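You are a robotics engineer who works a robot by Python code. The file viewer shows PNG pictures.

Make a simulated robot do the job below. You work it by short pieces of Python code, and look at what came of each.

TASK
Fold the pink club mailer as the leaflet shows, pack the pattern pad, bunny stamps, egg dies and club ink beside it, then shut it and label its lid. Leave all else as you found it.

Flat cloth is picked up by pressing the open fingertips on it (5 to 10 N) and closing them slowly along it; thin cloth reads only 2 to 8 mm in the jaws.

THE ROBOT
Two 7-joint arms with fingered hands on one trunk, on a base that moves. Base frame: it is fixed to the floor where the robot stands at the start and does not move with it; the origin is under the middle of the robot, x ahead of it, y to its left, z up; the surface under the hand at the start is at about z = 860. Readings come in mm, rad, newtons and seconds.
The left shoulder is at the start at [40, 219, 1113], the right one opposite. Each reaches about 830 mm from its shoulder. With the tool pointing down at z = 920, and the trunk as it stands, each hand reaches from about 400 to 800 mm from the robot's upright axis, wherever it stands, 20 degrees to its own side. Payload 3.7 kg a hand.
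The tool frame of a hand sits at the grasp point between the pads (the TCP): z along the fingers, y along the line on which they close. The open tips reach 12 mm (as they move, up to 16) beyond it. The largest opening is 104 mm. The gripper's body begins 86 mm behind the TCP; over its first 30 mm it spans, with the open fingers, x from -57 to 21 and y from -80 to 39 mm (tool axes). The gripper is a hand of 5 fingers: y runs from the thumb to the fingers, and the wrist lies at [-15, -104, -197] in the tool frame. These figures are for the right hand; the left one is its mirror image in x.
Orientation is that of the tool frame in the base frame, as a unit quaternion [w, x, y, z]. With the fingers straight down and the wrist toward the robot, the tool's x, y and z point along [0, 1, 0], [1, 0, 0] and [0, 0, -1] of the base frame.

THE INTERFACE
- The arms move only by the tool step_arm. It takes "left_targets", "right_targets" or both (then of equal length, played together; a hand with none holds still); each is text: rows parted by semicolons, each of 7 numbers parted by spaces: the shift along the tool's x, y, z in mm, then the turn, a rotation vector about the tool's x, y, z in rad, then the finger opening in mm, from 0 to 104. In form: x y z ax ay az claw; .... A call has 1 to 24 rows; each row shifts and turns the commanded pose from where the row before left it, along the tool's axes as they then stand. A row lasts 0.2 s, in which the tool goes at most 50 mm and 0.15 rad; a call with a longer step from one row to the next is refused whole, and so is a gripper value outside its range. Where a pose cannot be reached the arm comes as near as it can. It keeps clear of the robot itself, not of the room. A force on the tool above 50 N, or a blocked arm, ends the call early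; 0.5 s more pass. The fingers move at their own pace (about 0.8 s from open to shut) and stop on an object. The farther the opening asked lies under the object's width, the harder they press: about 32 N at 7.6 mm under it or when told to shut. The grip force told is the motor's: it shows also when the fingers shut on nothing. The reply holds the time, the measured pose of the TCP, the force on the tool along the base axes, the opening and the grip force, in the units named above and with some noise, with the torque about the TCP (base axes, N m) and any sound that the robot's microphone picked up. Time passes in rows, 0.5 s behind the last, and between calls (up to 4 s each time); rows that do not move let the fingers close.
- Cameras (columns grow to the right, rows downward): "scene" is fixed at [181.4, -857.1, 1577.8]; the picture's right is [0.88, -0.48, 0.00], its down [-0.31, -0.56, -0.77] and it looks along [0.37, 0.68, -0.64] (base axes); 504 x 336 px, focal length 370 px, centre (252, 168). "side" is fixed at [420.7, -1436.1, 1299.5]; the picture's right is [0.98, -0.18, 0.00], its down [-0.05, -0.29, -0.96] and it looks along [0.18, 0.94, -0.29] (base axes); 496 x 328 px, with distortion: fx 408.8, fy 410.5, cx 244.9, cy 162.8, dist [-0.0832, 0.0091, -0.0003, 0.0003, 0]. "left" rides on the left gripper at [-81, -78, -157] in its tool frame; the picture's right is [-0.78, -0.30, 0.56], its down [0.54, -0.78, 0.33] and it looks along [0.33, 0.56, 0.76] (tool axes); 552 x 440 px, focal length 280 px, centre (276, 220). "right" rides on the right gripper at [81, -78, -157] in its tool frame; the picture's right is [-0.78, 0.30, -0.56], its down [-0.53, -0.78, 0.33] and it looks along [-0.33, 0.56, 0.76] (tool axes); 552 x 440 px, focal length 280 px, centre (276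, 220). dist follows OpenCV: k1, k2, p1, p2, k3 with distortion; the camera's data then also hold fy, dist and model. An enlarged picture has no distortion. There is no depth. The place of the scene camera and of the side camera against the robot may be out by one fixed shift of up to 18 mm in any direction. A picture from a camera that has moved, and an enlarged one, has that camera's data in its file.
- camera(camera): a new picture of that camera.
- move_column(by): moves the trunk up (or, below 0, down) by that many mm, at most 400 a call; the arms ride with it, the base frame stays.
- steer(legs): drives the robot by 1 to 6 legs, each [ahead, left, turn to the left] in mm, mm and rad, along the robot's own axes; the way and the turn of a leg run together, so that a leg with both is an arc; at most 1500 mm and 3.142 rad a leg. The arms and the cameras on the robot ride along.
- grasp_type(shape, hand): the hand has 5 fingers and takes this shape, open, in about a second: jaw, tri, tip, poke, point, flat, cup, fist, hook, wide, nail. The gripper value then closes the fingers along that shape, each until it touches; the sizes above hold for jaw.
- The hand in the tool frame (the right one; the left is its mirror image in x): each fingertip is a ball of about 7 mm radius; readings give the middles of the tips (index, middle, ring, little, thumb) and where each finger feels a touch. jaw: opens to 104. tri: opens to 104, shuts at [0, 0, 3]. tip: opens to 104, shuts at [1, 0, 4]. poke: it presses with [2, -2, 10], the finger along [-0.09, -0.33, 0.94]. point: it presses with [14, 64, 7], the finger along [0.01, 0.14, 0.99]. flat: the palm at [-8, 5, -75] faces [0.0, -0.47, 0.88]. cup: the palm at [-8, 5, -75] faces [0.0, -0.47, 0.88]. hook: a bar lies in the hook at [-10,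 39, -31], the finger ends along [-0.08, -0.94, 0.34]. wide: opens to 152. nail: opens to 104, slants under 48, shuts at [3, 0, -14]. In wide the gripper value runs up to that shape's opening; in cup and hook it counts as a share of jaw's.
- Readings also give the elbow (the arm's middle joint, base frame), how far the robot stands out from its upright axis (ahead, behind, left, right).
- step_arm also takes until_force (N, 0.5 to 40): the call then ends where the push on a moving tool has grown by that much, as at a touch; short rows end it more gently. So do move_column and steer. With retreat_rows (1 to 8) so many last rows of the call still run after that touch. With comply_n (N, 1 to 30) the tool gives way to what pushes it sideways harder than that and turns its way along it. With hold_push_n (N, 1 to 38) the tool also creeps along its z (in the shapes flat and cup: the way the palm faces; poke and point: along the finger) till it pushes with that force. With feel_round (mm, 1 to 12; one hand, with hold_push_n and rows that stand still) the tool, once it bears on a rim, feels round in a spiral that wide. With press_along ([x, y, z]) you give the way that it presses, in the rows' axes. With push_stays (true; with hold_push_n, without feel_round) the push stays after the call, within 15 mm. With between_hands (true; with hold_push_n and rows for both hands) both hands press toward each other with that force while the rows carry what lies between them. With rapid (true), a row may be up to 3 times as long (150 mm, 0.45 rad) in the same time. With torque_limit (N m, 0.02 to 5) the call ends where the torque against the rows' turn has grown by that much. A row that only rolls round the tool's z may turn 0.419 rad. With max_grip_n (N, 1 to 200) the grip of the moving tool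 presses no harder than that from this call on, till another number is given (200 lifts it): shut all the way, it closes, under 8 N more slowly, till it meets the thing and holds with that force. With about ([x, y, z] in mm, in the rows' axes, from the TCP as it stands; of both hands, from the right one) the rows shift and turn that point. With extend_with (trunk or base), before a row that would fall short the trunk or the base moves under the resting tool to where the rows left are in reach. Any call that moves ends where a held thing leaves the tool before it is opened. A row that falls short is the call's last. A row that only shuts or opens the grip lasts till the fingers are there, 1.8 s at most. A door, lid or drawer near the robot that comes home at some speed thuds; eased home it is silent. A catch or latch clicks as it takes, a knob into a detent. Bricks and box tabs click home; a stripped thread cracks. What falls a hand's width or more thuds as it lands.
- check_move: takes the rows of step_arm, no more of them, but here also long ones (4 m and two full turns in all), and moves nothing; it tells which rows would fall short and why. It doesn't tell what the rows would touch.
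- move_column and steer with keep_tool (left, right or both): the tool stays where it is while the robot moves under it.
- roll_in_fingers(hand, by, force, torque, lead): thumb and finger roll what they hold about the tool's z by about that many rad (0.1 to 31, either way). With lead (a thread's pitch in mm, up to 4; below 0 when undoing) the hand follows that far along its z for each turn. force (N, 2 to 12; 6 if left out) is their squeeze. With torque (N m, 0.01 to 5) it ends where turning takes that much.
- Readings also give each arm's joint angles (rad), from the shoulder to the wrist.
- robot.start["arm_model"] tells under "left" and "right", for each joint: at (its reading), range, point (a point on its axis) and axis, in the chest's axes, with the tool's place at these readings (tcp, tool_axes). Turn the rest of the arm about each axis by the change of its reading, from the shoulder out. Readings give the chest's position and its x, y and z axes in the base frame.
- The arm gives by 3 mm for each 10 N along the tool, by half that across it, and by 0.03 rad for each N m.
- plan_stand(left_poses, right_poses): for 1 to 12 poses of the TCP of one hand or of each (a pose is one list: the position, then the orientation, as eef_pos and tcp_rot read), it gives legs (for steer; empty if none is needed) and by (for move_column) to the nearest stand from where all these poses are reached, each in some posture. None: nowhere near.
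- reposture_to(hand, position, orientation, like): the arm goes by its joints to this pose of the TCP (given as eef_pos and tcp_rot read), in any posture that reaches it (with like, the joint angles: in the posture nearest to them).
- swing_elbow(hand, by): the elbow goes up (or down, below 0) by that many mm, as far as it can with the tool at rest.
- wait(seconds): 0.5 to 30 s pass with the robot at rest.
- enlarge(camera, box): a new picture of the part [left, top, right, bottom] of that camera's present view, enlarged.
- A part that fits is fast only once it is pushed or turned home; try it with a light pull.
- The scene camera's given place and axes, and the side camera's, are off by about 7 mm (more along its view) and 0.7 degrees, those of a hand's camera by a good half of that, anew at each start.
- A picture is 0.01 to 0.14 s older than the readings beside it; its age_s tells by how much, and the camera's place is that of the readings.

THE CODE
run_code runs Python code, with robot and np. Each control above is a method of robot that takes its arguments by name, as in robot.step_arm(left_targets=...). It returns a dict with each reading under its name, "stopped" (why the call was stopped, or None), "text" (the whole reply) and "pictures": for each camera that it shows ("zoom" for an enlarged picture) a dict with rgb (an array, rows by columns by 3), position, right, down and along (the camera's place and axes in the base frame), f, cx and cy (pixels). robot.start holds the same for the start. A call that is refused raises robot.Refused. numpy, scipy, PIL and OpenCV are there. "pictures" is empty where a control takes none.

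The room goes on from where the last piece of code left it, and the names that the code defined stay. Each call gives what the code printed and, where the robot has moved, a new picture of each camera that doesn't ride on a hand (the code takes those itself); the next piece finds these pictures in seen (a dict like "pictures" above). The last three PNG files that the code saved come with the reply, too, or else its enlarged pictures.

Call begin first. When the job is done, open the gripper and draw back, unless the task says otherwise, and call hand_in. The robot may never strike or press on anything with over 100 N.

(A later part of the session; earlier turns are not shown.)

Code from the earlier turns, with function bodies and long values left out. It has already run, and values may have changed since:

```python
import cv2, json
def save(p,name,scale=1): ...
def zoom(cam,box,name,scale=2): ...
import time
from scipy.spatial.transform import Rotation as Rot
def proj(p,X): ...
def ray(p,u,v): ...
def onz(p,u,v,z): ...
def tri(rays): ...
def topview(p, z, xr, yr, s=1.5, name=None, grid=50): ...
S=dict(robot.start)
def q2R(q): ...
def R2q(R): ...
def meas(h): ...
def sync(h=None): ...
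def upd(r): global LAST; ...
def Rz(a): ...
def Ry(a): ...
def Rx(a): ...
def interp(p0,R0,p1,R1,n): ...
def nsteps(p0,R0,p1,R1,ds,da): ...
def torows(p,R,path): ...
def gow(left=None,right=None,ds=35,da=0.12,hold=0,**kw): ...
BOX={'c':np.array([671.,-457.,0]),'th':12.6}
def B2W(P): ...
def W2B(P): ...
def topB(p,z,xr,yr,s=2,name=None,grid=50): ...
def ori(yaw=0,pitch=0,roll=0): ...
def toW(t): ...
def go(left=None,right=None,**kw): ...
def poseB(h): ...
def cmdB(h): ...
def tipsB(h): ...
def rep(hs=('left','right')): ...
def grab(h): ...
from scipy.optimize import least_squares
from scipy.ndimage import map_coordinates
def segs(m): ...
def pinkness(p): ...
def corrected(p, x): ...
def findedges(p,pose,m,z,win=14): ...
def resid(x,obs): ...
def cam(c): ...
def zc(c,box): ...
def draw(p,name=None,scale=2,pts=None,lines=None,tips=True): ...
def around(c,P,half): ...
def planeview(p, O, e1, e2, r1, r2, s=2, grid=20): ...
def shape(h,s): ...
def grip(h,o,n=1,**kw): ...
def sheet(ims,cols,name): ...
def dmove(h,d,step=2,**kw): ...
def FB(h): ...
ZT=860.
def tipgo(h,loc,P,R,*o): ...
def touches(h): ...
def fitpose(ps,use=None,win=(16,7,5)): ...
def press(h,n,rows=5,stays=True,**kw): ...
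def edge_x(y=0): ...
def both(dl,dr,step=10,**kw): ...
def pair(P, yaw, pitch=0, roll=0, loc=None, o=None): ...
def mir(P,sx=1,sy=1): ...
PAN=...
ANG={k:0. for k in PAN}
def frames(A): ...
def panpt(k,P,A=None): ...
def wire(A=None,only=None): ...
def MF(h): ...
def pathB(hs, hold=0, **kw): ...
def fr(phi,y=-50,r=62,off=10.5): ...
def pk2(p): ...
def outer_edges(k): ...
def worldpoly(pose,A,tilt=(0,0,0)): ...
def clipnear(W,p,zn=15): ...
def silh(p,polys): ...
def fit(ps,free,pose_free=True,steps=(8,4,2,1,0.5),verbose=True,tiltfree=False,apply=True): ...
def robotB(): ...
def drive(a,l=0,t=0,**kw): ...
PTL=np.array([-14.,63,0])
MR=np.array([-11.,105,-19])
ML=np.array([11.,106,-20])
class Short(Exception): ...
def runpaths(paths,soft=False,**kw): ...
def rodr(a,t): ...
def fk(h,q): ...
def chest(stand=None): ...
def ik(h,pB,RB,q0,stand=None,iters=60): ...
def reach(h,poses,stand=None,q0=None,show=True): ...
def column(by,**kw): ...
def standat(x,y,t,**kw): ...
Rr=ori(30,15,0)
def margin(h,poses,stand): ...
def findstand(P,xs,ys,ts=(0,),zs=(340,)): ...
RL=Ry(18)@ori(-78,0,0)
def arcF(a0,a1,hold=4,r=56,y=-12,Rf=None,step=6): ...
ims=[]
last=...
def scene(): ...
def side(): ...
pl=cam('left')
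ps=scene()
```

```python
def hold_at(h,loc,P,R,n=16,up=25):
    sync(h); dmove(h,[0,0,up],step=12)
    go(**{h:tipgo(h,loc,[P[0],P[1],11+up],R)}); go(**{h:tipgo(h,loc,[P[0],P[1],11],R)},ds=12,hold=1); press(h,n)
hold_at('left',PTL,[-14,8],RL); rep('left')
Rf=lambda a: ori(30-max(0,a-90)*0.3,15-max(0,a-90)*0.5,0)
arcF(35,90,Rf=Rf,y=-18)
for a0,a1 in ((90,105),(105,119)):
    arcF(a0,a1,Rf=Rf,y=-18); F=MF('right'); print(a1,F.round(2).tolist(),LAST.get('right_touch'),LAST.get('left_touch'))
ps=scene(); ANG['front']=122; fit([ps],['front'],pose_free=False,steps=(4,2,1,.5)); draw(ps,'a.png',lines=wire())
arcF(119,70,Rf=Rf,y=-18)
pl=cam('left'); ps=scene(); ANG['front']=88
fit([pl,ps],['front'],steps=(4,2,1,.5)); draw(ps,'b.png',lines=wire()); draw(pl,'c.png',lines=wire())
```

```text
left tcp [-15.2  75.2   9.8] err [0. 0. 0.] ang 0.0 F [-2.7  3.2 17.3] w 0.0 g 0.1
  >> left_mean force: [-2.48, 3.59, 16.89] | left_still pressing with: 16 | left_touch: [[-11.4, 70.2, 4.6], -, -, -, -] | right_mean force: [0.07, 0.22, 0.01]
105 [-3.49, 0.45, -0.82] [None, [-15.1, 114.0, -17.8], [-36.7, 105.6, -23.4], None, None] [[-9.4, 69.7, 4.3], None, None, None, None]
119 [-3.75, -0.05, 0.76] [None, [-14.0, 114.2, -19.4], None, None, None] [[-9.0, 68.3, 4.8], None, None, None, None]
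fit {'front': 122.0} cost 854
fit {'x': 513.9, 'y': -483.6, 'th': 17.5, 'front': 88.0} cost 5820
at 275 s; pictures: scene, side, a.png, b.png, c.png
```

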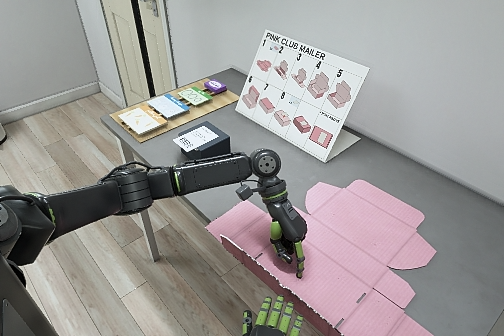

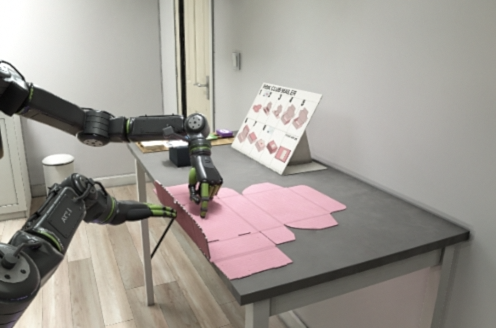

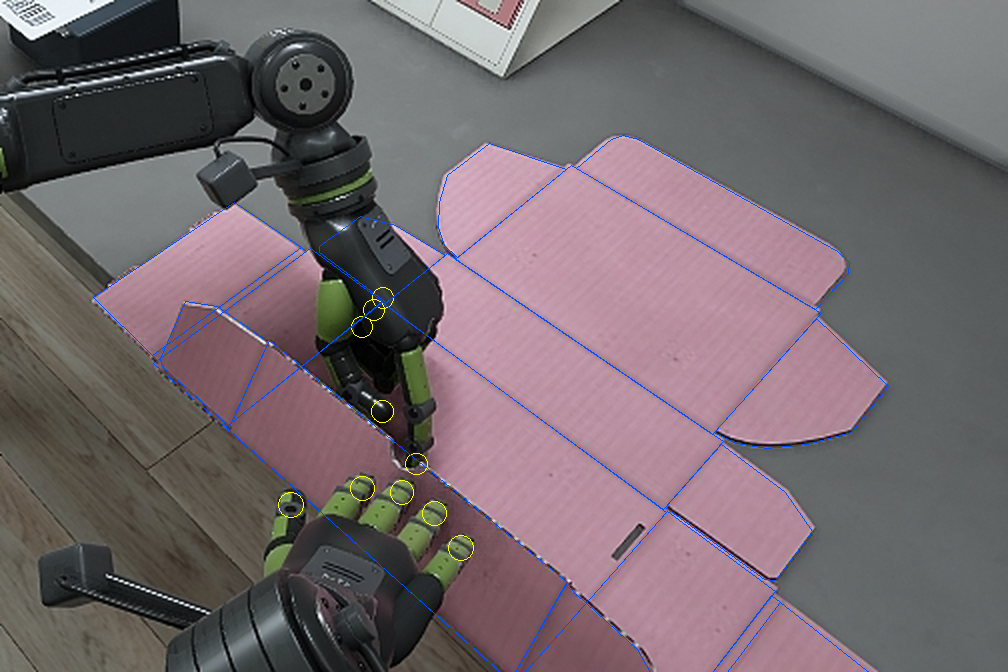

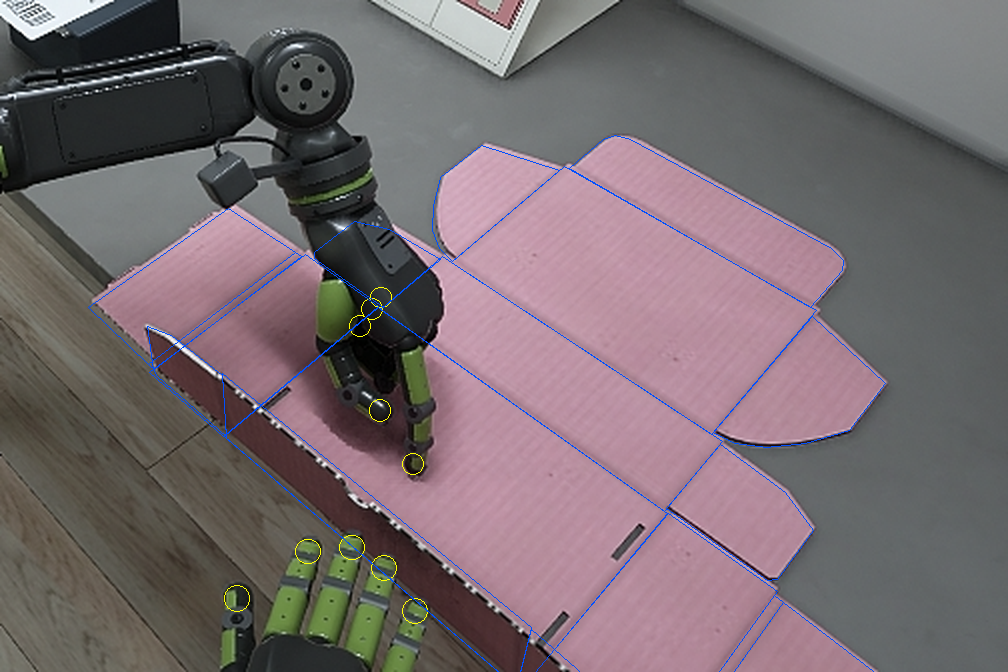

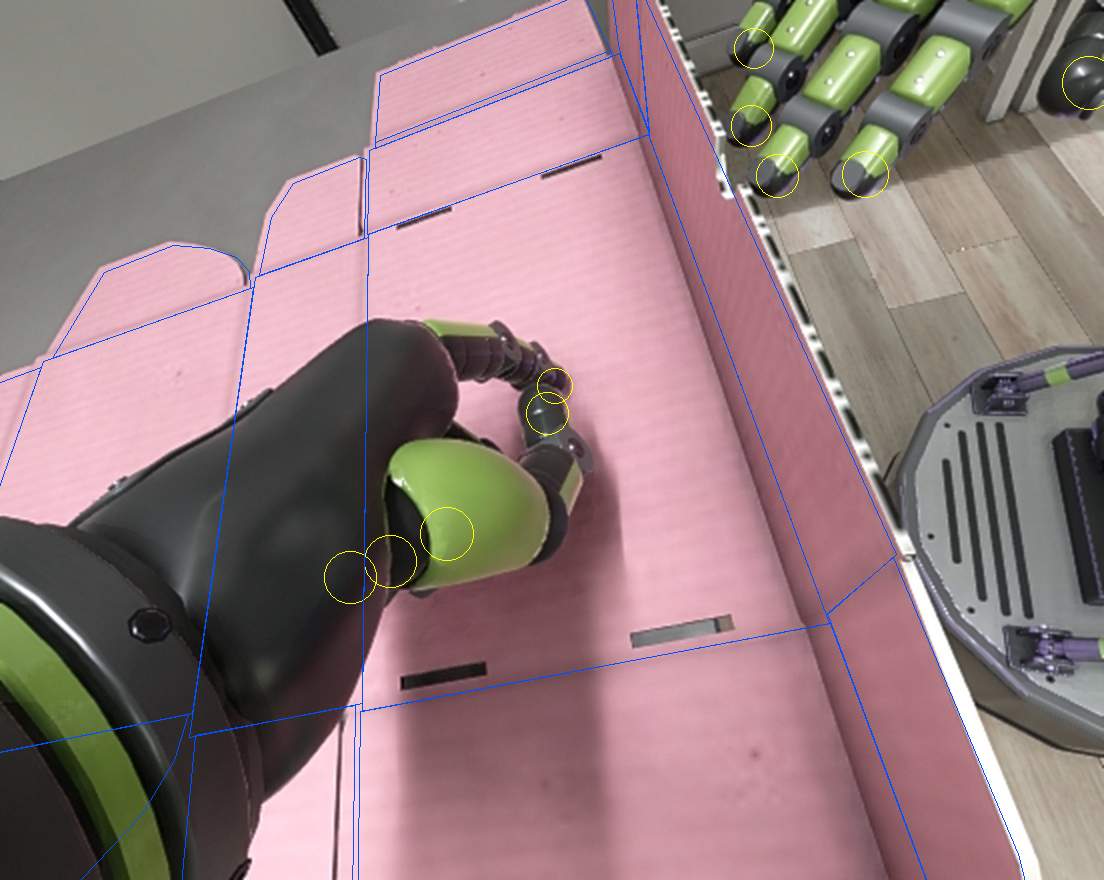

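```python
FREE={}
def chain(P): return [(np.array(a,float),np.array(b,float)) for a,b in zip(P[:-1],P[1:])]
FREE['front']=chain([(-151,-116),(-151,-13)])+chain([(-151,13),(-151,116)])
FREE['tuck']=chain(PAN['tuck'][3]); FREE['back']=[]; FREE['lid']=[]; FREE['floor']=[]
for s,n in ((1,'L'),(-1,'R')):
    for k in ('ef','eb','dust'): FREE[k+n]=chain(PAN[k+n][3])
    FREE['side'+n]=chain(mir([(79.5,124),(79.5,193)],1,s))+chain(mir([(-79.5,124),(-79.5,193)],1,s)); FREE['rim'+n]=[]
    FREE['in'+n]=chain(mir([(75.5,203),(72,272.2),(56,272.2)],1,s))+chain(mir([(-75.5,203),(-72,272.2),(-56,272.2)],1,s))+chain(mir([(-23,272.2),(23,272.2)],1,s))
SLOT=[]
for s in (1,-1):
    for t in (1,-1):
        SLOT+=[(np.array([t*27.,s*112.3]),np.array([t*55.,s*112.3]),np.array([0,s*1.])),(np.array([t*25.,s*113.8]),np.array([t*25.,s*115.4]),np.array([t*1.,0])),(np.array([t*57.,s*113.8]),np.array([t*57.,s*115.4]),np.array([-t*1.,0]))]
from matplotlib.path import Path as MPath
```

```text
Traceback (most recent call last):
  File "code42", line 14, in <module>
    from matplotlib.path import Path as MPath
ModuleNotFoundError: No module named 'matplotlib'
at 275 s; pictures: none, as the robot has not moved
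```

```python
def wframes(v):
    F=frames(v); R=Rz(v['th'])@Ry(v.get('tp',0))@Rx(v.get('tr',0)); c=np.array([v['x'],v['y'],ZT+0.5+v.get('tz',0)])
    return {k:(R@a,R@t+c) for k,(a,t) in F.items()}
CONT={k:np.array(PAN[k][3],np.float32) for k in PAN}
def occluded(F,k,X,o):
    for j,(R,t) in F.items():
        if j==k: continue
        a=R.T@(o-t); b=R.T@(X-t)
        if (a[2]-1.5)*(b[2]-1.5)>=0 or abs(b[2]-1.5)<2: continue
        q=a+(b-a)*(a[2]-1.5)/(a[2]-b[2])
        if cv2.pointPolygonTest(CONT[j],(float(q[0]),float(q[1])),True)>-2: return True
    return False
def edgeobs(p,v,win,skip=()):
    pk,g,_=pk2(p); rel=pk/(g+25); H,W=pk.shape; F=wframes(v); o=np.array(p['position']); out=[]
    for k in PAN:
        if k in skip: continue
        R,t=F[k]; zf=2.8 if (R.T@(o-t))[2]>1.5 else 0.2; cen=CONT[k].mean(0); E=[]
        for a,b in FREE[k]:
            d=(b-a)/np.linalg.norm(b-a); n=np.array([-d[1],d[0]]); n*=np.sign(((a+b)/2-cen)@n); E.append((a,b,n))
        if k=='floor': E+=SLOT
        for a,b,n in E:
            L=np.linalg.norm(b-a); m=max(1,int(L/9)); d=(b-a)/L
            for s in (np.arange(m)+.5)/m:
                q=a+(b-a)*s; loc=np.array([[*q,zf],[*(q+d),zf],[*(q-n*10),zf]]); X=loc@R.T+t; z=(X[0]-o)@p['along']
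                if z<40: continue
                uv=proj(p,X); 
                if not(6<uv[0,0]<W-6 and 6<uv[0,1]<H-6): continue
                td=uv[1]-uv[0]; 
                if np.linalg.norm(td)<0.15*p['f']/z: continue
                td/=np.linalg.norm(td); nn=np.array([-td[1],td[0]]); ins=(uv[2]-uv[0])@nn
                if ins>0: nn=-nn
                if abs(ins)<2.0 or occluded(F,k,X[0],o): continue
                w=max(2.5,win*p['f']/z); ts=np.arange(-w-2,w+2,0.25); U=uv[0]+ts[:,None]*nn
                f=map_coordinates(rel,[U[:,1]-.5,U[:,0]-.5],order=1,mode='nearest'); gg=map_coordinates(g,[U[:,1]-.5,U[:,0]-.5],order=1,mode='nearest')
                fp=map_coordinates(pk,[U[:,1]-.5,U[:,0]-.5],order=1,mode='nearest')
                dr=fp[:-12]-fp[12:]; ok=(f[:-12]>0.07)&(gg[:-12]>48)&(dr>0.4*fp[:-12])
                if not ok.any(): continue
                sc=dr*ok*np.exp(-(ts[6:-6]/(1.3*w))**2); i=int(np.argmax(sc)); seg=fp[i:i+13]; mid=(seg[0]+seg[-1])/2; j=i+int(np.argmax(seg<mid))
                if np.median(gg[min(j+8,len(gg)-3):j+40])<55 and len(gg)-j>24: continue
                out.append((k,loc[0],uv[0]+(ts[j]-.125)*nn,nn,z/p['f']))
    return out
def efit(ps,free=(),pose=True,wins=(8,5,3),tilt=False,apply=True,skip=()):
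    v=dict(ANG,x=BOX['c'][0],y=BOX['c'][1],th=BOX['th'],tp=0,tr=0,tz=0); names=(['x','y','th'] if pose else [])+(['tp','tr','tz'] if tilt else [])+list(free); v0=dict(v)
    for w in wins:
        obs=[edgeobs(p,v,w,skip) for p in ps]; grp=[]
        for p,ob in zip(ps,obs):
            for k in PAN:
                o=[e for e in ob if e[0]==k]
                if o: grp.append((p,k,np.array([e[1] for e in o]),np.array([e[2] for e in o]),np.array([e[3] for e in o]),np.array([e[4] for e in o])))
        def f(x):
            vv=dict(v,**dict(zip(names,x))); F=wframes(vv); r=[((proj(p,L@F[k][0].T+F[k][1])-U)*N).sum(1)*s for p,k,L,U,N,s in grp]
            return np.concatenate(r+[(x-np.array([v0[n] for n in names]))/25])
        s=least_squares(f,np.array([v[n] for n in names],float),loss='cauchy',f_scale=max(1,w/3)); v.update(zip(names,s.x))
    cnt={k:sum(len(g[2]) for g in grp if g[1]==k) for k in free}
    print('efit',{n:round(float(v[n]),1) for n in names},'n',len(s.fun),cnt,'med %.2f'%np.median(np.abs(s.fun)))
    if apply:
        BOX['c']=np.array([v['x'],v['y'],0]); BOX['th']=float(v['th'])
        for k in free: ANG[k]=float(v[k])
    return v
BOX['c']=np.array([515.9,-480.1,0]); BOX['th']=16.3; ANG['front']=84
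t0=time.time(); efit([ps,pl],['front']); print(time.time()-t0)
efit([ps],['front'],apply=False); efit([pl],['front'],apply=False)
sheet([draw(ps,lines=wire(),scale=1.3),draw(pl,lines=wire(),scale=1.2)],2,'a.png')
```

```text
efit {'x': 517.0, 'y': -481.9, 'th': 17.0, 'front': 82.0} n 278 {'front': 35} med 0.58
1.1809008121490479
efit {'x': 516.3, 'y': -481.4, 'th': 16.9, 'front': 81.7} n 184 {'front': 17} med 0.20
efit {'x': 518.7, 'y': -482.5, 'th': 16.8, 'front': 81.5} n 101 {'front': 19} med 0.24
at 275 s; pictures: a.png
```

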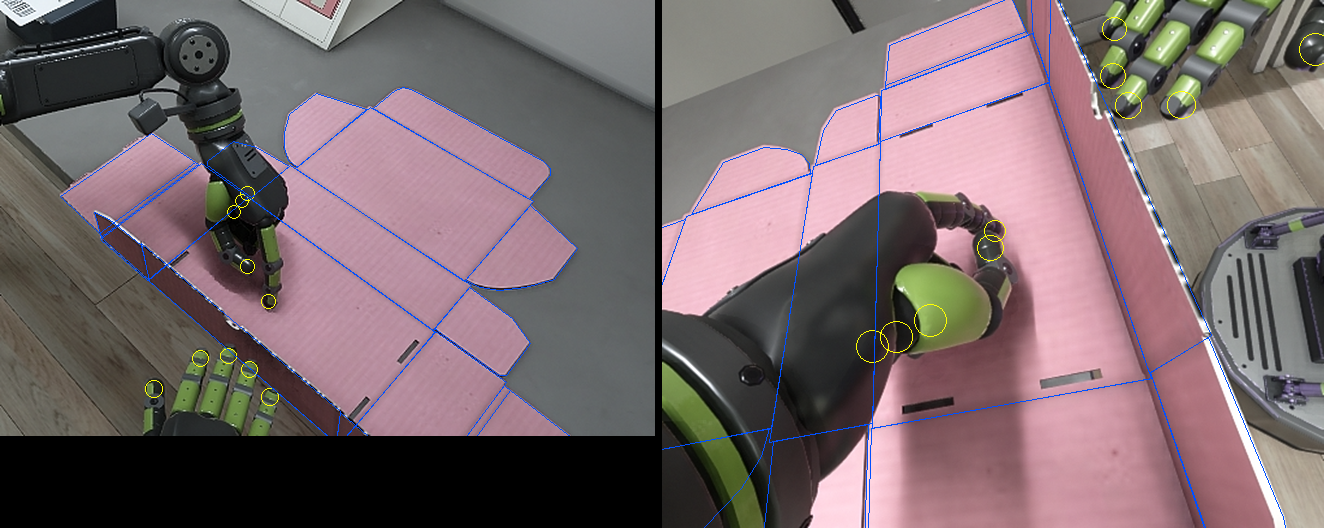

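```python
arcF(70,127,Rf=Rf,y=-18); print(MF('right'),LAST.get('right_touch'),LAST.get('left_touch'))
ANG['front']=128; efit([scene()],['front'])
arcF(127,72,Rf=Rf,y=-18)
ANG['front']=89; pl=cam('left'); ps=scene(); efit([ps,pl],['front']); print(edge_x(120),edge_x(0),edge_x(-120))
```

```text
[-4.3 -0.4  0.8] [None, [-15.7, 114.9, -20.1], None, None, None] [[-10.5, 70.0, 4.8], None, None, None, None]
efit {'x': 516.2, 'y': -481.4, 'th': 16.9, 'front': 129.6} n 164 {'front': 11} med 0.21
efit {'x': 517.0, 'y': -482.0, 'th': 17.0, 'front': 91.1} n 283 {'front': 42} med 0.68
-51.506649903189235 -59.062530286589876 -66.61841066999054
at 281 s; pictures: scene, side, 308_zoom.png, 311_zoom.png
```

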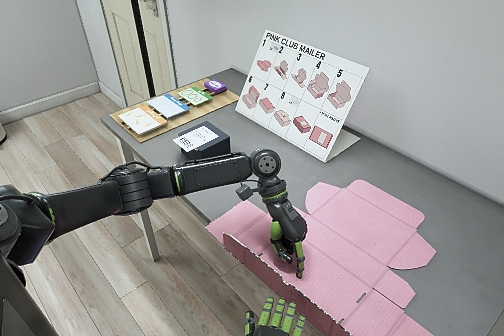

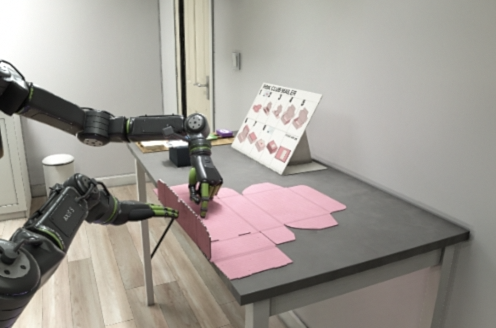

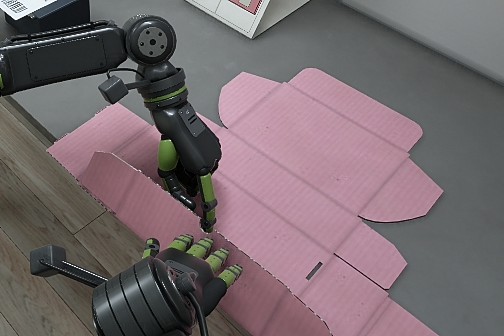

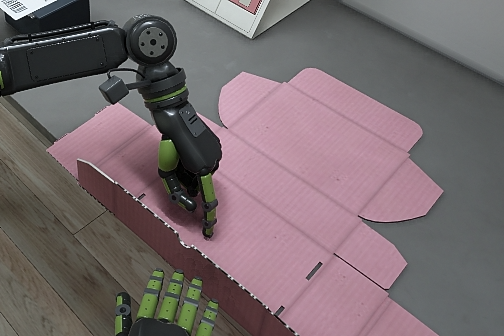

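```python
go(right=tipgo('right',MR,[-150,-60,70],Rr),ds=20)
sync('left'); dmove('left',[0,0,120],step=20)
go(right=tipgo('right',MR,[-140,-200,150],ori(30,0,0)))
PL=[([-79,45,120],ori(0,0,0)),([-79,45,55],ori(0,0,0)),([-92,45,48],Ry(-12)@ori(0,0,0)),tipgo('left',ML,[-17,-20,10],ori(-20,-18,0))]
Rb=ori(72,22,0)
PR=[tipgo('right',MR,[215,-215,60],Rb),tipgo('right',MR,[240,-105,8],Rb),tipgo('right',MR,[200,-105,110],ori(80,25,0)),tipgo('right',MR,[30,-105,140],ori(90,20,0))]
findstand({'left':PL,'right':PR},(-420,-460,-500),(-80,-20,40),(0,12,24),(260,340))
```

```text
[(np.float64(0.35), -460, -80, 24, 340), (np.float64(0.33), -500, -80, 24, 260), (np.float64(0.31), -460, -20, 24, 340), (np.float64(0.28), -420, -80, 24, 340), (np.float64(0.27), -460, -80, 24, 260), (np.float64(0.26), -460, 40, 24, 260)]
at 286 s; pictures: scene, side
```

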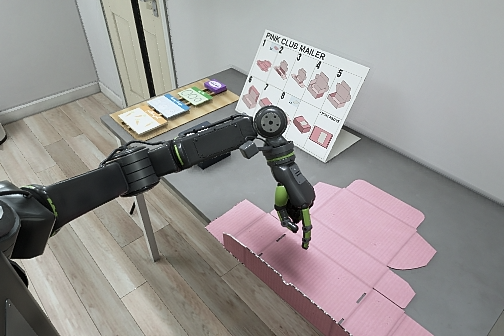

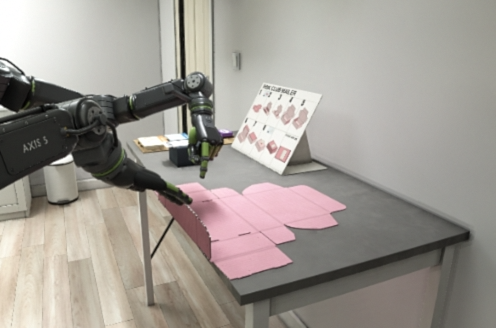

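```python
column(-20); standat(-470,-55,22)
shape('left','jaw'); grip('left',50)
go(left=([-79,60,135],ori(0,0,0)),right=tipgo('right',MR,[120,-220,140],ori(60,15,0)))
go(right=tipgo('right',MR,[215,-200,60],Rb))
pl=cam('left'); pr=cam('right'); ps=scene(); efit([pl,pr,ps],['front']); rep(); print(S['right_elbow'],S['left_elbow'])
sheet([draw(pl,lines=wire(),scale=1.2),draw(pr,lines=wire(),scale=1.2)],2,'a.png')
```

```text
chest z 336.5
robot [-474.5  -53.9   22.5]
efit {'x': 515.2, 'y': -481.5, 'th': 16.8, 'front': 91.2} n 369 {'front': 39} med 0.54
left tcp [-80.4  58.8 132.6] err [-2.8  0.  -2.4] ang 0.3 F [-0.1  0.1  0.1] w 49.6 g 0.1
right tcp [ 178.7 -280.9    4.2] err [-0.4  1.9  1.2] ang 0.2 F [ 0.2 -1.  -0.3] w 0.0 g 0.1
[520.5, -962.0, 1126.5] [154.8, -257.8, 1055.1]
at 297 s; pictures: scene, side, a.png
```

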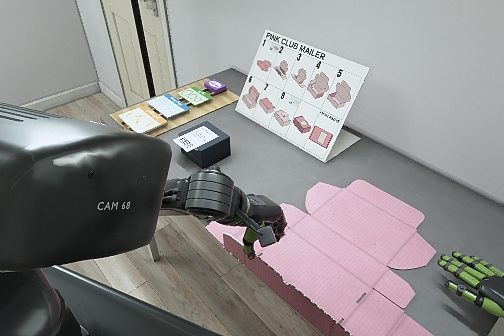

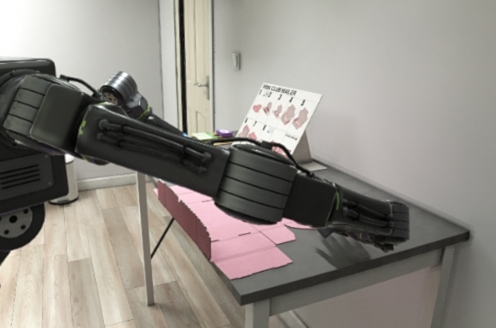

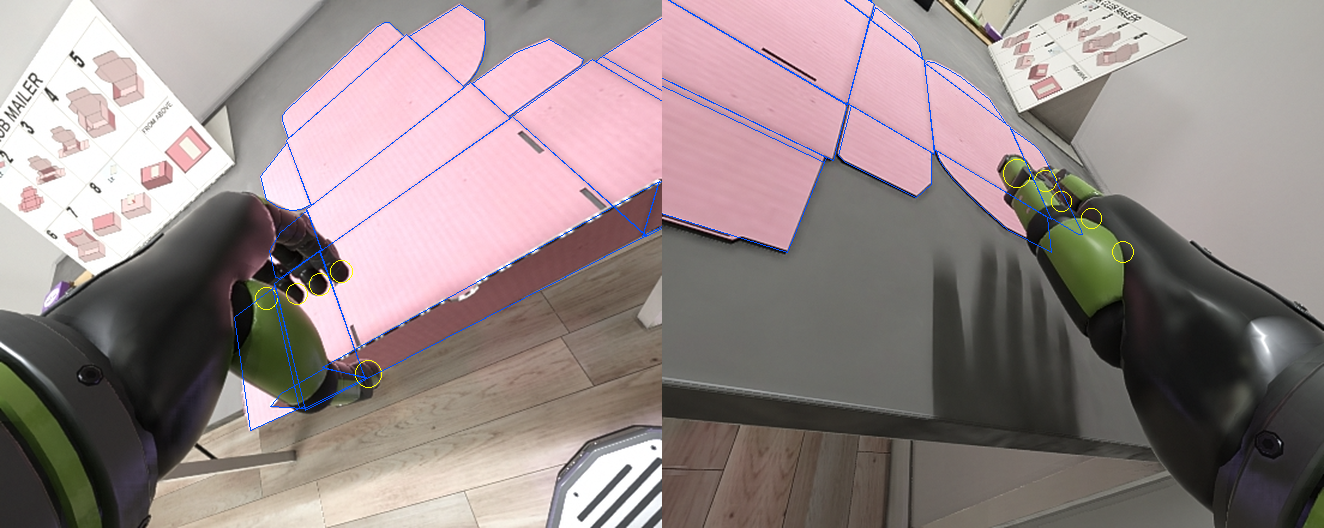

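```python
go(right=tipgo('right',MR,[222,-192,11],Rb),ds=15)
go(left=([-78,40,52],ori(0,0,0)),ds=20,hold=1); rep('left')
grip('left',0,3,max_grip_n=14); rep('left'); print(S['left_fingertips'])
p0,R0=cmdB('left'); E0=np.array([edge_x(0),0,0]); ax=np.array([edge_x(100)-edge_x(-100),200,0]); ax/=np.linalg.norm(ax)
def tilted(a,dz=0):
    Q=Rot.from_rotvec(-ax*np.radians(a)).as_matrix(); return (E0+Q@(p0-E0)+[0,0,dz],Q@R0)
pathB({'left':[tilted(a,-a*0.2) for a in np.linspace(0,11,9)[1:]]},hold=3); rep('left')
pr=cam('right'); ps=scene(); sheet([draw(ps,lines=wire(),scale=1.3),draw(pr,lines=wire(),scale=1.2)],2,'a.png')
```

```text
left tcp [-78.3  39.6  50.5] err [-0.3 -0.4 -1.5] ang 0.1 F [ 0.8 -0.8 -0.4] w 49.6 g 0.0
left tcp [-78.9  41.1  51.6] err [-0.9  1.1 -0.4] ang 0.2 F [-0.2 -0.8  0.5] w 0.0 g 14.4
  >> left_mean force: [0.15, -0.09, 0.33] | left_touch: [[-5.8, -1.5, 4.7], [10.9, -2.1, 2.7], [28.8, -2.3, 1.6], [42.3, -4.2, -11.0], [-0.6, -4.4, 2.9]] | right_mean force: [0.02, 0.0, 0.06]
[[-5.3, 2.8, 3.9], [11.0, 3.8, 3.1], [27.7, 2.7, 0.9], [43.1, 1.8, -12.6], [-0.3, -10.6, 2.7]]
left tcp [-88.7  41.1  46.9] err [-1.3  0.5  2.4] ang 0.4 F [-1.6  1.3  6.3] w 0.0 g 13.9
  >> left_mean force: [-1.47, -0.37, 5.56] | left_touch: [[-5.6, -2.0, 4.9], [10.9, -1.8, 2.4], [27.5, -1.5, 0.6], [43.1, -3.8, -12.1], [0.5, -5.3, 3.2]] | right_mean force: [0.26, -0.1, 0.03]
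at 306 s; pictures: scene, side, a.png
```

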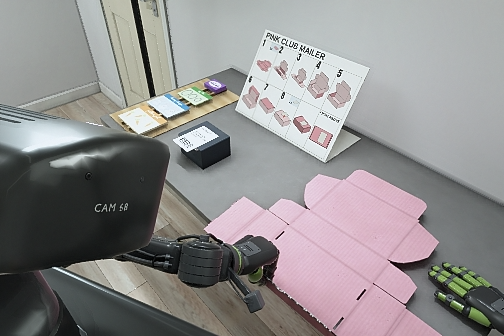

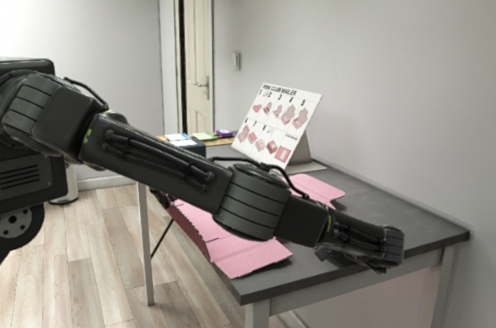

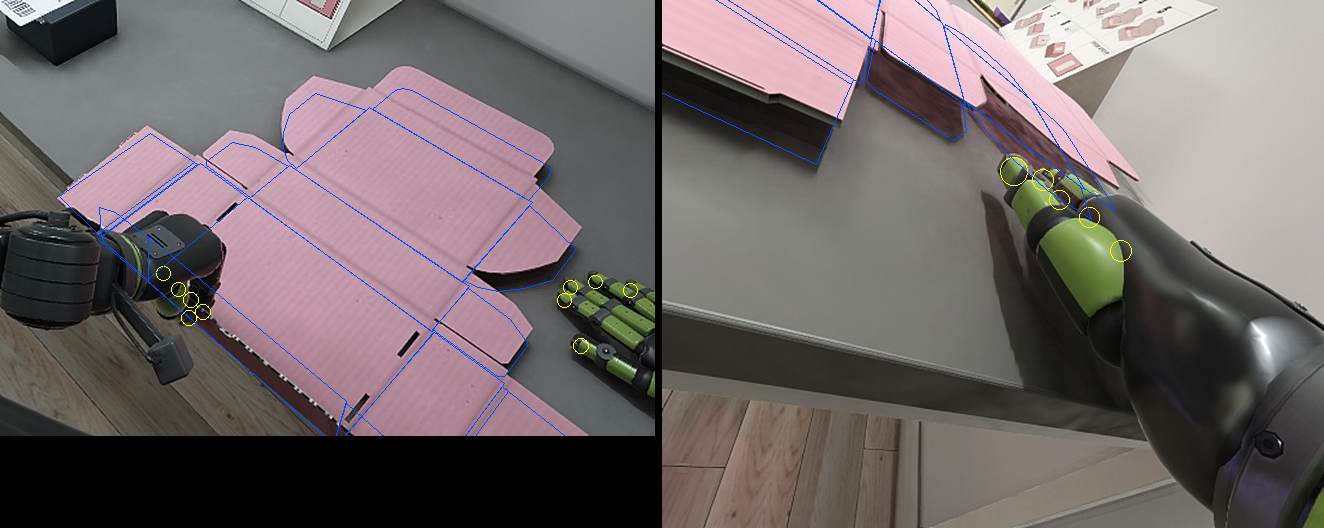

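```python
Rb2=ori(75,27,0)
go(right=tipgo('right',MR,[240,-100,14],Rb),ds=12,hold=2); rep('right')
go(right=tipgo('right',MR,[240,-100,35],Rb2),ds=10,hold=2); rep('right')
pathB({'left':[tilted(a,-a*0.2) for a in np.linspace(11,0,7)[1:]]},hold=3); rep()
grip('left',50,2); dmove('left',[0,0,80],step=20)
shape('left','flat')
RH=ori(-20,-18,0)
go(left=tipgo('left',ML,[-15,-20,120],RH)); 
ps=scene(); ANG['back']=12; ANG['lid']=4; efit([ps],['back','lid','dustR','dustL','tuck'],wins=(14,8,5,3)); draw(ps,'a.png',lines=wire(),scale=1.6)
```

```text
right tcp [ 200.4 -181.3  -41.6] err [-1.2  1.1  1.4] ang 0.1 F [-0.3 -0.1 -0.9] w 95.8 g 0.0
  >> left_mean force: [-0.76, 0.26, 3.33] | left_touch: [[-6.8, -1.8, 5.0], [8.9, -1.9, 4.2], [28.0, -3.1, 0.2], -, [0.2, -4.8, 2.6]] | right_mean force: [-0.03, 0.08, -0.24] | right_touch: [[11.3, 55.5, -72.0], -, -, -, -]
right tcp [ 205.9 -179.   -27.8] err [-1.5  0.2  1.8] ang 0.2 F [-0.4  0.2 -0.2] w 95.8 g 0.0
  >> left_mean force: [-0.2, 0.46, 1.66] | left_touch: [[-7.1, -0.7, 4.5], [9.9, -1.9, 4.2], [28.4, -2.7, 1.0], -, [0.0, -5.2, 3.0]] | right_mean force: [0.1, -0.32, -0.43] | right_touch: [[12.8, 58.1, -69.8], -, -, -, -]
left tcp [-78.7  40.6  50.8] err [-0.7  0.6 -1.2] ang 0.2 F [ 0.4 -0.  -0.8] w 0.0 g 13.6
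right tcp [ 206.  -179.   -28.1] err [-1.3  0.2  1.5] ang 0.4 F [ 0.5  0.2 -1.6] w 0.0 g 0.0
  >> left_mean force: [-0.36, 0.43, -0.05] | left_touch: [[-7.0, -1.1, 5.1], [9.2, -2.6, 4.2], [28.3, -3.0, 0.7], -, [-0.1, -5.0, 3.0]] | right_mean force: [0.38, 0.02, -0.43] | right_touch: [-, [-8.9, 80.4, -64.4], -, -, -]
efit {'x': 510.5, 'y': -478.9, 'th': 19.0, 'back': 22.3, 'lid': -5.3, 'dustR': 24.8, 'dustL': -3.5, 'tuck': -4.6} n 114 {'back': 0, 'lid': 0, 'dustR': 10, 'dustL': 21, 'tuck': 33} med 0.82
at 317 s; pictures: scene, side, a.png
```

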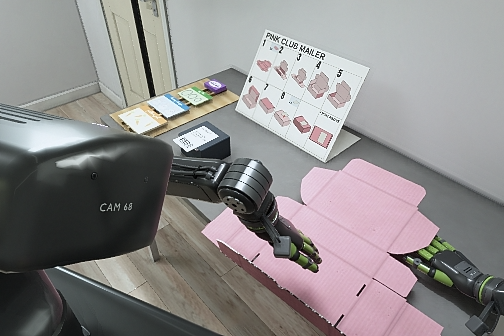

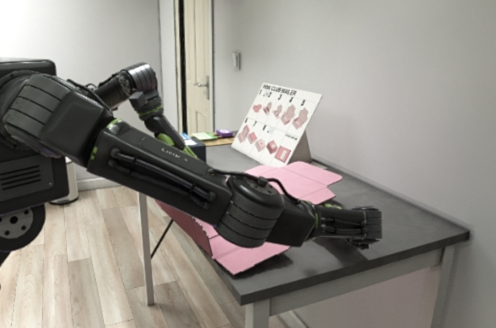

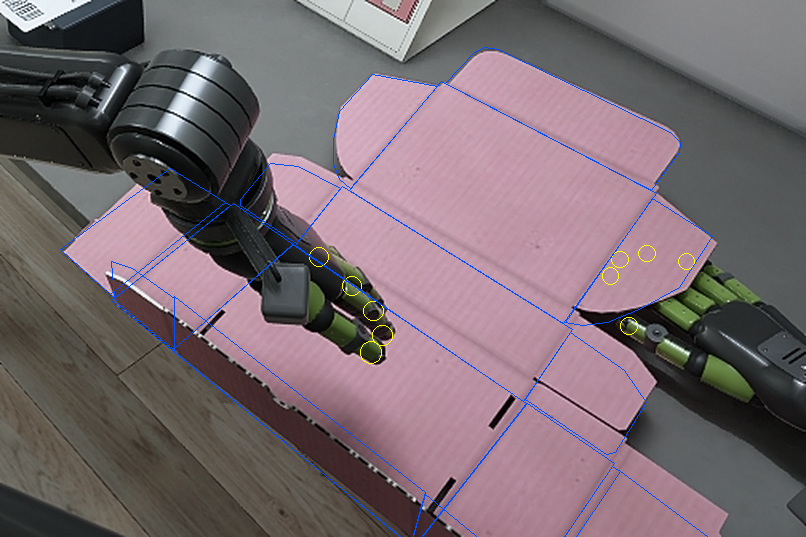

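```python
BOX['c']=np.array([515.2,-481.5,0]); BOX['th']=16.8
go(left=tipgo('left',ML,[-14,-20,30],RH),ds=20); go(left=tipgo('left',ML,[-14,-20,10],RH),ds=6,hold=1); press('left',14); rep(); print(tipsB('left'))
ps=scene(); ANG.update(back=22,lid=0,dustR=15); efit([ps],['back','lid','dustR','dustL','tuck'],wins=(14,8,5,3)); print(edge_x()); draw(ps,'a.png',lines=wire(),scale=1.6)
```

```text
left tcp [-116.4    7.9   21.1] err [0. 0. 0.] ang 0.0 F [-1.4  1.5 11.2] w 0.0 g 0.0
right tcp [ 205.7 -179.1  -28.1] err [-1.8  0.   1.5] ang 0.2 F [ 0.1  0.1 -2.3] w 0.2 g 0.0
  >> left_mean force: [-2.4, 0.32, 9.12] | left_still pressing with: 14 | left_touch: [-, [10.0, 107.9, -15.1], -, -, [-34.6, 20.9, -57.4]] | right_mean force: [-0.06, -0.1, -1.84] | right_touch: [[13.7, 65.0, -63.2], -, -, -, -]
[[-27.9 -37.4  17.6]
 [-12.1 -19.3  10.8]
 [-10.1   5.   17.6]
 [-19.5  31.   35.3]
 [-65.8 -53.2  51.1]]
efit {'x': 518.5, 'y': -476.1, 'th': 19.7, 'back': 20.5, 'lid': -2.2, 'dustR': 9.6, 'dustL': 0.0, 'tuck': -0.7} n 143 {'back': 0, 'lid': 0, 'dustR': 22, 'dustL': 22, 'tuck': 33} med 0.40
-62.15734281154596
at 321 s; pictures: scene, side, a.png
```

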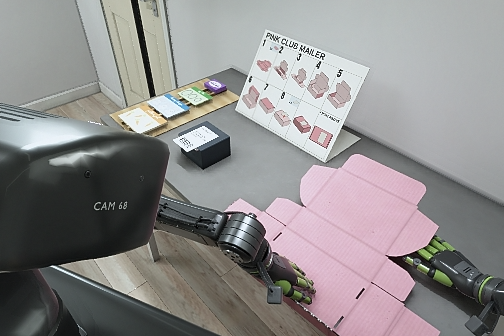

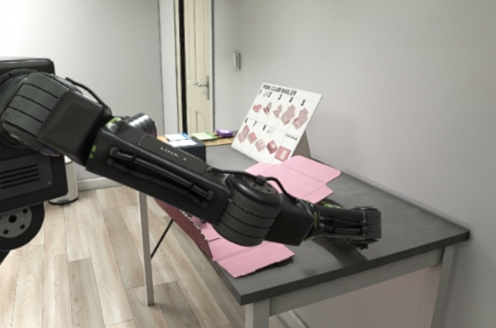

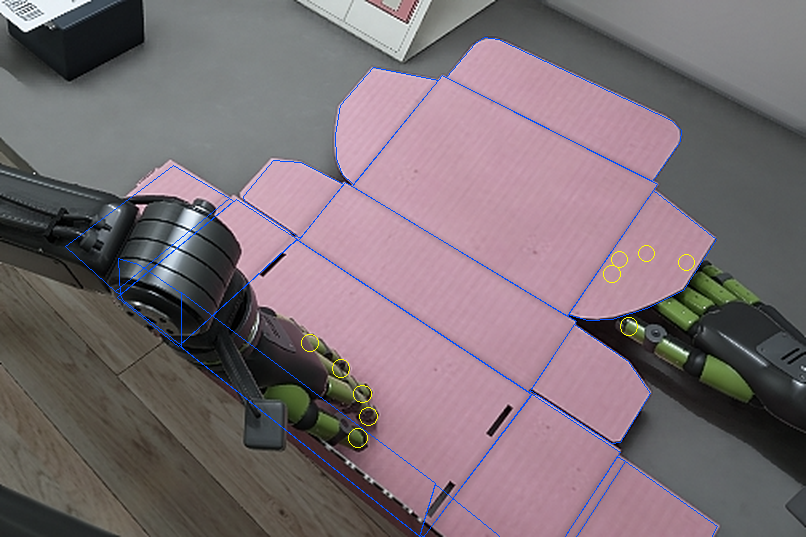

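```python
sync('left'); dmove('left',[0,0,7],step=4)
go(left=tipgo('left',ML,[8,-25,19],RH),ds=8); go(left=tipgo('left',ML,[8,-25,11],RH),ds=5,hold=1); press('left',15); rep('left')
ps=scene(); efit([ps],['back','lid','dustR','dustL','tuck'],wins=(10,5,3))
p,R=cmdB('right'); T0=p+R@MR; print(T0)
def bk(a):
    r=np.interp(a,[12,40,120],[np.hypot(T0[0]-79,T0[2]),150,145]); y=np.interp(a,[12,40],[T0[1],-98])
    P=[79+r*np.cos(np.radians(a)),y,r*np.sin(np.radians(a))]
    return tipgo('right',MR,P,Ry(-(a-12)*0.75)@ori(np.interp(a,[12,60],[72,85]),27,0))
print(reach('right',[bk(a) for a in (12,30,50,70,90,110)]))
```

```text
left tcp [-98.8   1.6  16.2] err [0. 0. 0.] ang 0.0 F [-3.9  1.6 12.7] w 0.0 g 0.1
  >> left_mean force: [-2.44, 0.35, 9.17] | left_still pressing with: 15 | left_touch: [-, [10.6, 110.6, -22.3], -, -, -] | right_mean force: [1.15, -0.27, -2.44] | right_touch: [[16.3, 75.3, -66.0], -, -, -, -]
efit {'x': 523.0, 'y': -475.2, 'th': 19.9, 'back': 21.2, 'lid': 5.2, 'dustR': 20.9, 'dustL': 0.7, 'tuck': -0.2} n 159 {'back': 0, 'lid': 0, 'dustR': 22, 'dustL': 22, 'tuck': 33} med 0.24
[ 224.8 -116.1   35. ]
   right OK  [0.88, 0.82, -0.99, 0.64, 2.48, -1.08, -1.73] elbow [-128. -375.  197.] wrist [ 147. -372.   95.]
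   right OK  [0.84, 0.9, -0.93, 0.86, 2.49, -1.0, -1.88] elbow [-141. -401.  204.] wrist [ 139. -366.  124.]
   right OK  [0.76, 1.02, -0.85, 1.11, 2.51, -0.9, -2.06] elbow [-163. -433.  214.] wrist [ 116. -364.  155.]
   right OK  [0.57, 1.16, -0.72, 1.39, 2.59, -0.74, -2.31] elbow [-198. -469.  226.] wrist [  72. -365.  172.]
   right OK  [0.2, 1.25, -0.45, 1.64, 2.82, -0.58, -2.74] elbow [-239. -497.  231.] wrist [  15. -365.  164.]
   right OK  [-0.22, 0.99, 0.06, 1.79, 2.52, -0.63, -2.86] elbow [-304. -485.  161.] wrist [ -37. -365.  136.]
True
at 326 s; pictures: scene, side, 352_zoom.png
```

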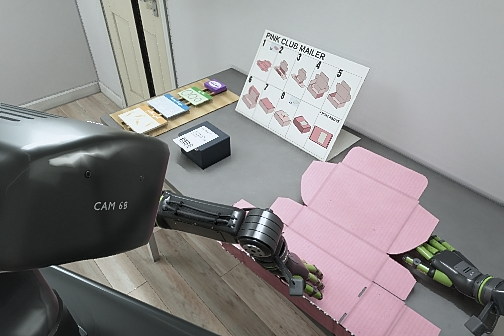

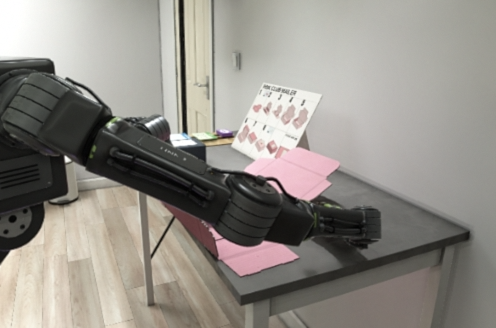

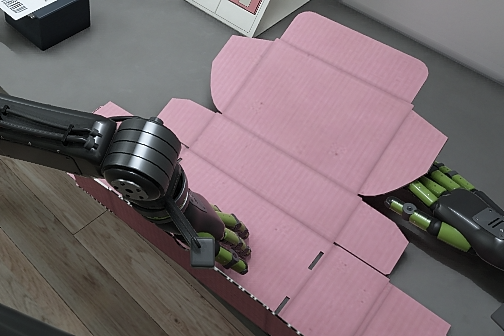

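```python
def scene(): return zc('scene',[180,90,480,336])
def bk(a):
    r=np.interp(a,[12,40,120],[np.hypot(T0[0]-79,T0[2]),150,145]); y=np.interp(a,[12,40],[T0[1],-98])
    P=[79+r*np.cos(np.radians(a)),y,r*np.sin(np.radians(a))]
    return tipgo('right',MR,P,Ry(-(a-12)*0.6)@ori(np.interp(a,[12,60],[72,85]),27,0))
def arcB(a0,a1,hold=3):
    n=max(1,int(np.ceil(abs(a1-a0)/4))); return pathB({'right':[bk(a) for a in np.linspace(a0,a1,n+1)[1:]]},hold=hold)
go(right=bk(14),ds=8); ims=[]
for a0,a1 in ((14,35),(35,55),(55,75)):
    arcB(a0,a1); print(a1,MF('right'),LAST.get('right_touch'),MF('left'))
    ANG['back']+=a1-a0; ps=scene(); efit([ps],['back','lid','dustR','dustL','tuck'],wins=(20,12,6,3)); ims.append(draw(ps,lines=wire(),scale=0.9))
sheet(ims,3,'a.png')
```

```text
35 [ 0.5 -2.2 -3.1] [[17.7, 72.9, -61.4], None, None, None, [41.1, 61.9, -47.1]] [ 1.2  0.8 15.4]
efit {'x': 522.7, 'y': -474.7, 'th': 20.5, 'back': 42.0, 'lid': 5.9, 'dustR': 19.8, 'dustL': 0.9, 'tuck': -1.4} n 162 {'back': 0, 'lid': 0, 'dustR': 22, 'dustL': 22, 'tuck': 33} med 0.26
55 [ 1.8 -1.7 -3.4] [[15.3, 97.4, -31.9], None, None, None, [44.0, 62.6, -50.2]] [ 1.   1.7 15.9]
efit {'x': 521.4, 'y': -473.8, 'th': 21.1, 'back': 63.1, 'lid': 2.6, 'dustR': 31.4, 'dustL': 1.5, 'tuck': 0.4} n 158 {'back': 0, 'lid': 0, 'dustR': 21, 'dustL': 22, 'tuck': 33} med 0.21
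75 [ 2.1 -2.3 -3.9] [[15.5, 94.9, -32.3], None, None, None, [49.1, 61.2, -48.3]] [ 0.4  1.6 15.8]
efit {'x': 520.6, 'y': -474.3, 'th': 20.8, 'back': 83.8, 'lid': 1.2, 'dustR': 34.2, 'dustL': 0.8, 'tuck': 1.1} n 154 {'back': 0, 'lid': 0, 'dustR': 19, 'dustL': 22, 'tuck': 32} med 0.25
at 333 s; pictures: scene, side, a.png
```

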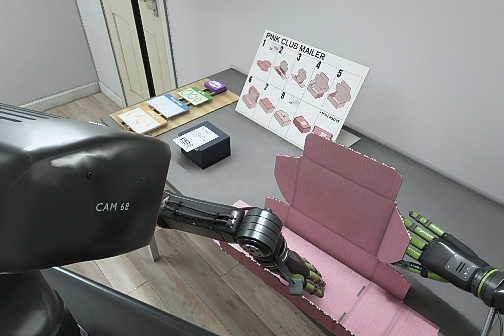

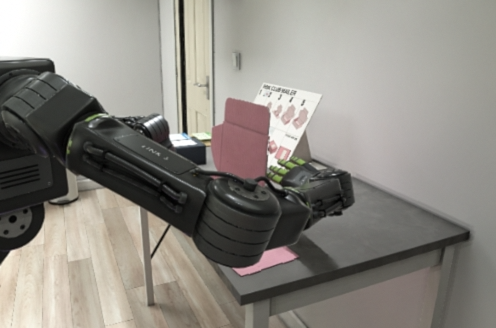

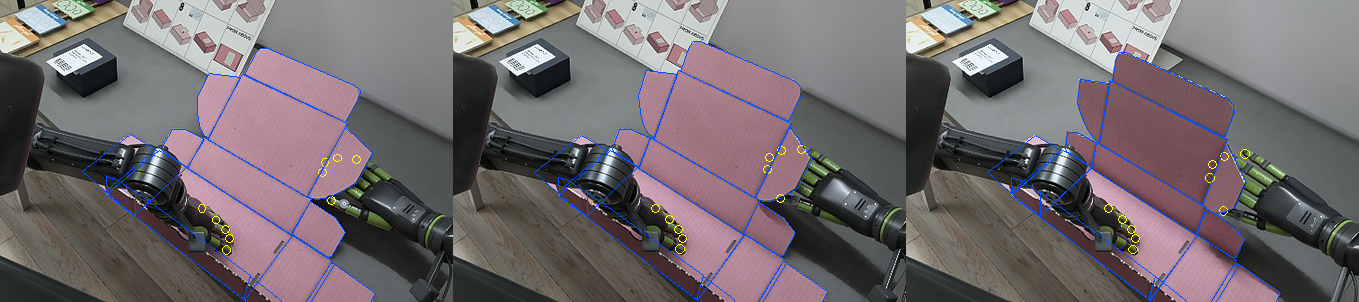

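```python
ims=[]
for a0,a1 in ((75,90),(90,102)):
    arcB(a0,a1); print(a1,MF('right'),LAST.get('right_touch'),MF('left'))
    ANG['back']+=a1-a0; ps=scene(); efit([ps],['back','lid','dustR','dustL','tuck','ebR'],wins=(20,12,6,3))
pr=cam('right'); sheet([draw(ps,lines=wire(),scale=1.3),draw(pr,lines=wire(),scale=1.2)],2,'a.png'); print(S['right_joint angles'])
```

```text
90 [ 3.2 -5.  -4.9] [[16.5, 98.0, -31.6], None, None, None, [49.1, 62.1, -49.9]] [-2.2  2.4 16.6]
efit {'x': 518.8, 'y': -474.8, 'th': 20.0, 'back': 99.7, 'lid': -0.2, 'dustR': 37.3, 'dustL': 0.3, 'tuck': 1.5, 'ebR': -0.6} n 150 {'back': 0, 'lid': 0, 'dustR': 13, 'dustL': 22, 'tuck': 33, 'ebR': 9} med 0.23
102 [ 4.5 -5.7 -6. ] [[16.1, 97.0, -30.8], None, None, None, [48.6, 62.0, -48.0]] [-5.5  2.6 16.3]
efit {'x': 515.3, 'y': -475.5, 'th': 18.3, 'back': 111.1, 'lid': -0.3, 'dustR': 36.1, 'dustL': 0.4, 'tuck': 1.8, 'ebR': -2.9} n 117 {'back': 0, 'lid': 0, 'dustR': 6, 'dustL': 11, 'tuck': 33, 'ebR': 4} med 0.25
[-0.124, 1.19, -0.096, 1.789, 2.545, -0.569, -2.475]
at 337 s; pictures: scene, side, a.png
```

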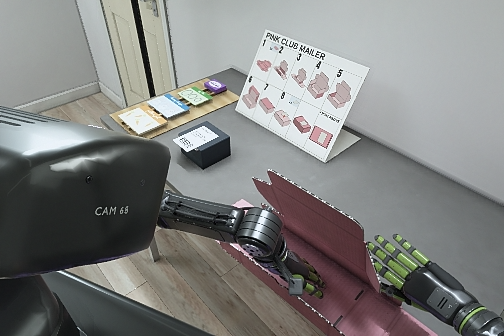

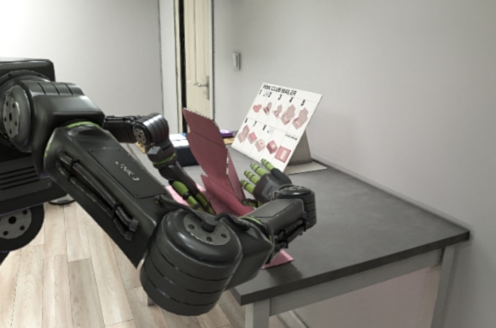

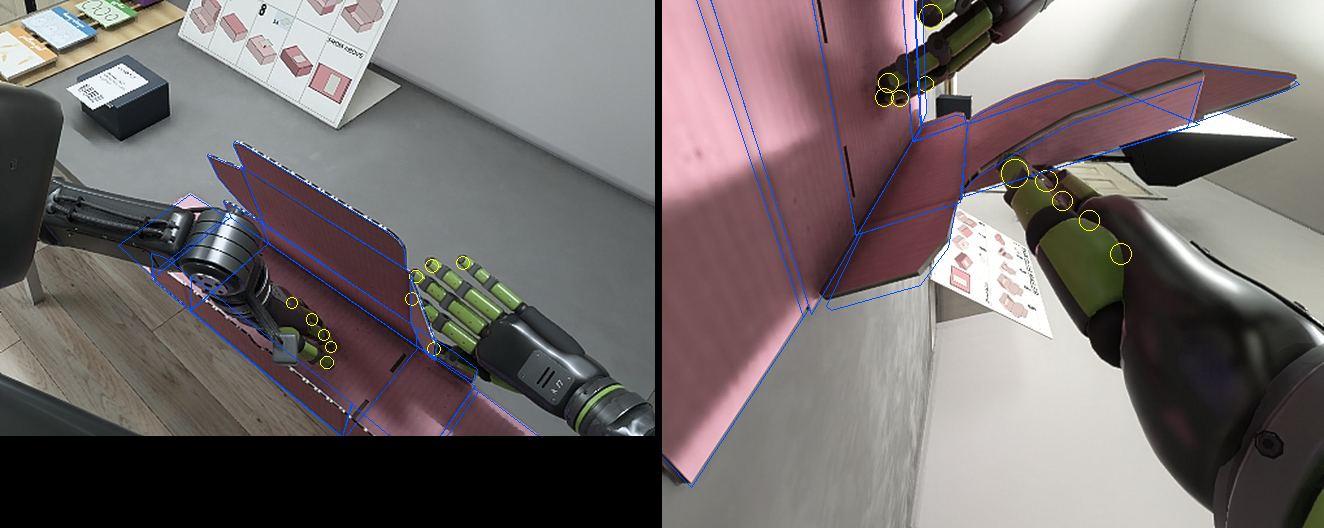

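```python
pathB({'right':[(bk(a)[0]+np.array([0,-1,0])*(102-a)*1.0,bk(a)[1]) for a in np.linspace(102,55,12)[1:]]},hold=1)
dmove('right',[10,-70,10],step=15); rep()
ANG.update(back=74,dustR=5); ps=scene(); pr=cam('right'); efit([ps,pr],['back','lid','dustR','dustL','tuck','ebR','front'],wins=(20,12,6,3)); print(edge_x(),tipsB('left')[1],robotB())
sheet([draw(ps,lines=wire(),scale=1.3),draw(pr,lines=wire(),scale=1.2)],2,'a.png')
```

```text
left tcp [-93.1  -4.8  17.8] err [ 2.8 -2.4  1.6] ang 1.0 F [-0.8  1.  13.9] w 0.0 g 0.0
right tcp [ 184.6 -297.2   64.8] err [ 0.2  1.  -0.3] ang 0.3 F [ 0.4 -0.4 -0.3] w 0.2 g 0.1
  >> left_still pressing with: 15 | left_touch: [-, [9.4, 107.0, -16.8], -, -, -]
efit {'x': 519.6, 'y': -474.4, 'th': 19.3, 'back': 71.7, 'lid': -1.0, 'dustR': 22.9, 'dustL': 0.1, 'tuck': 0.8, 'ebR': 1.7, 'front': 79.9} n 244 {'back': 0, 'lid': 0, 'dustR': 38, 'dustL': 23, 'tuck': 56, 'ebR': 25, 'front': 18} med 0.40
-63.51705467620046 [  7.8 -30.2   5.2] [-481.1  -41.2   20.1]
at 342 s; pictures: scene, side, a.png
```

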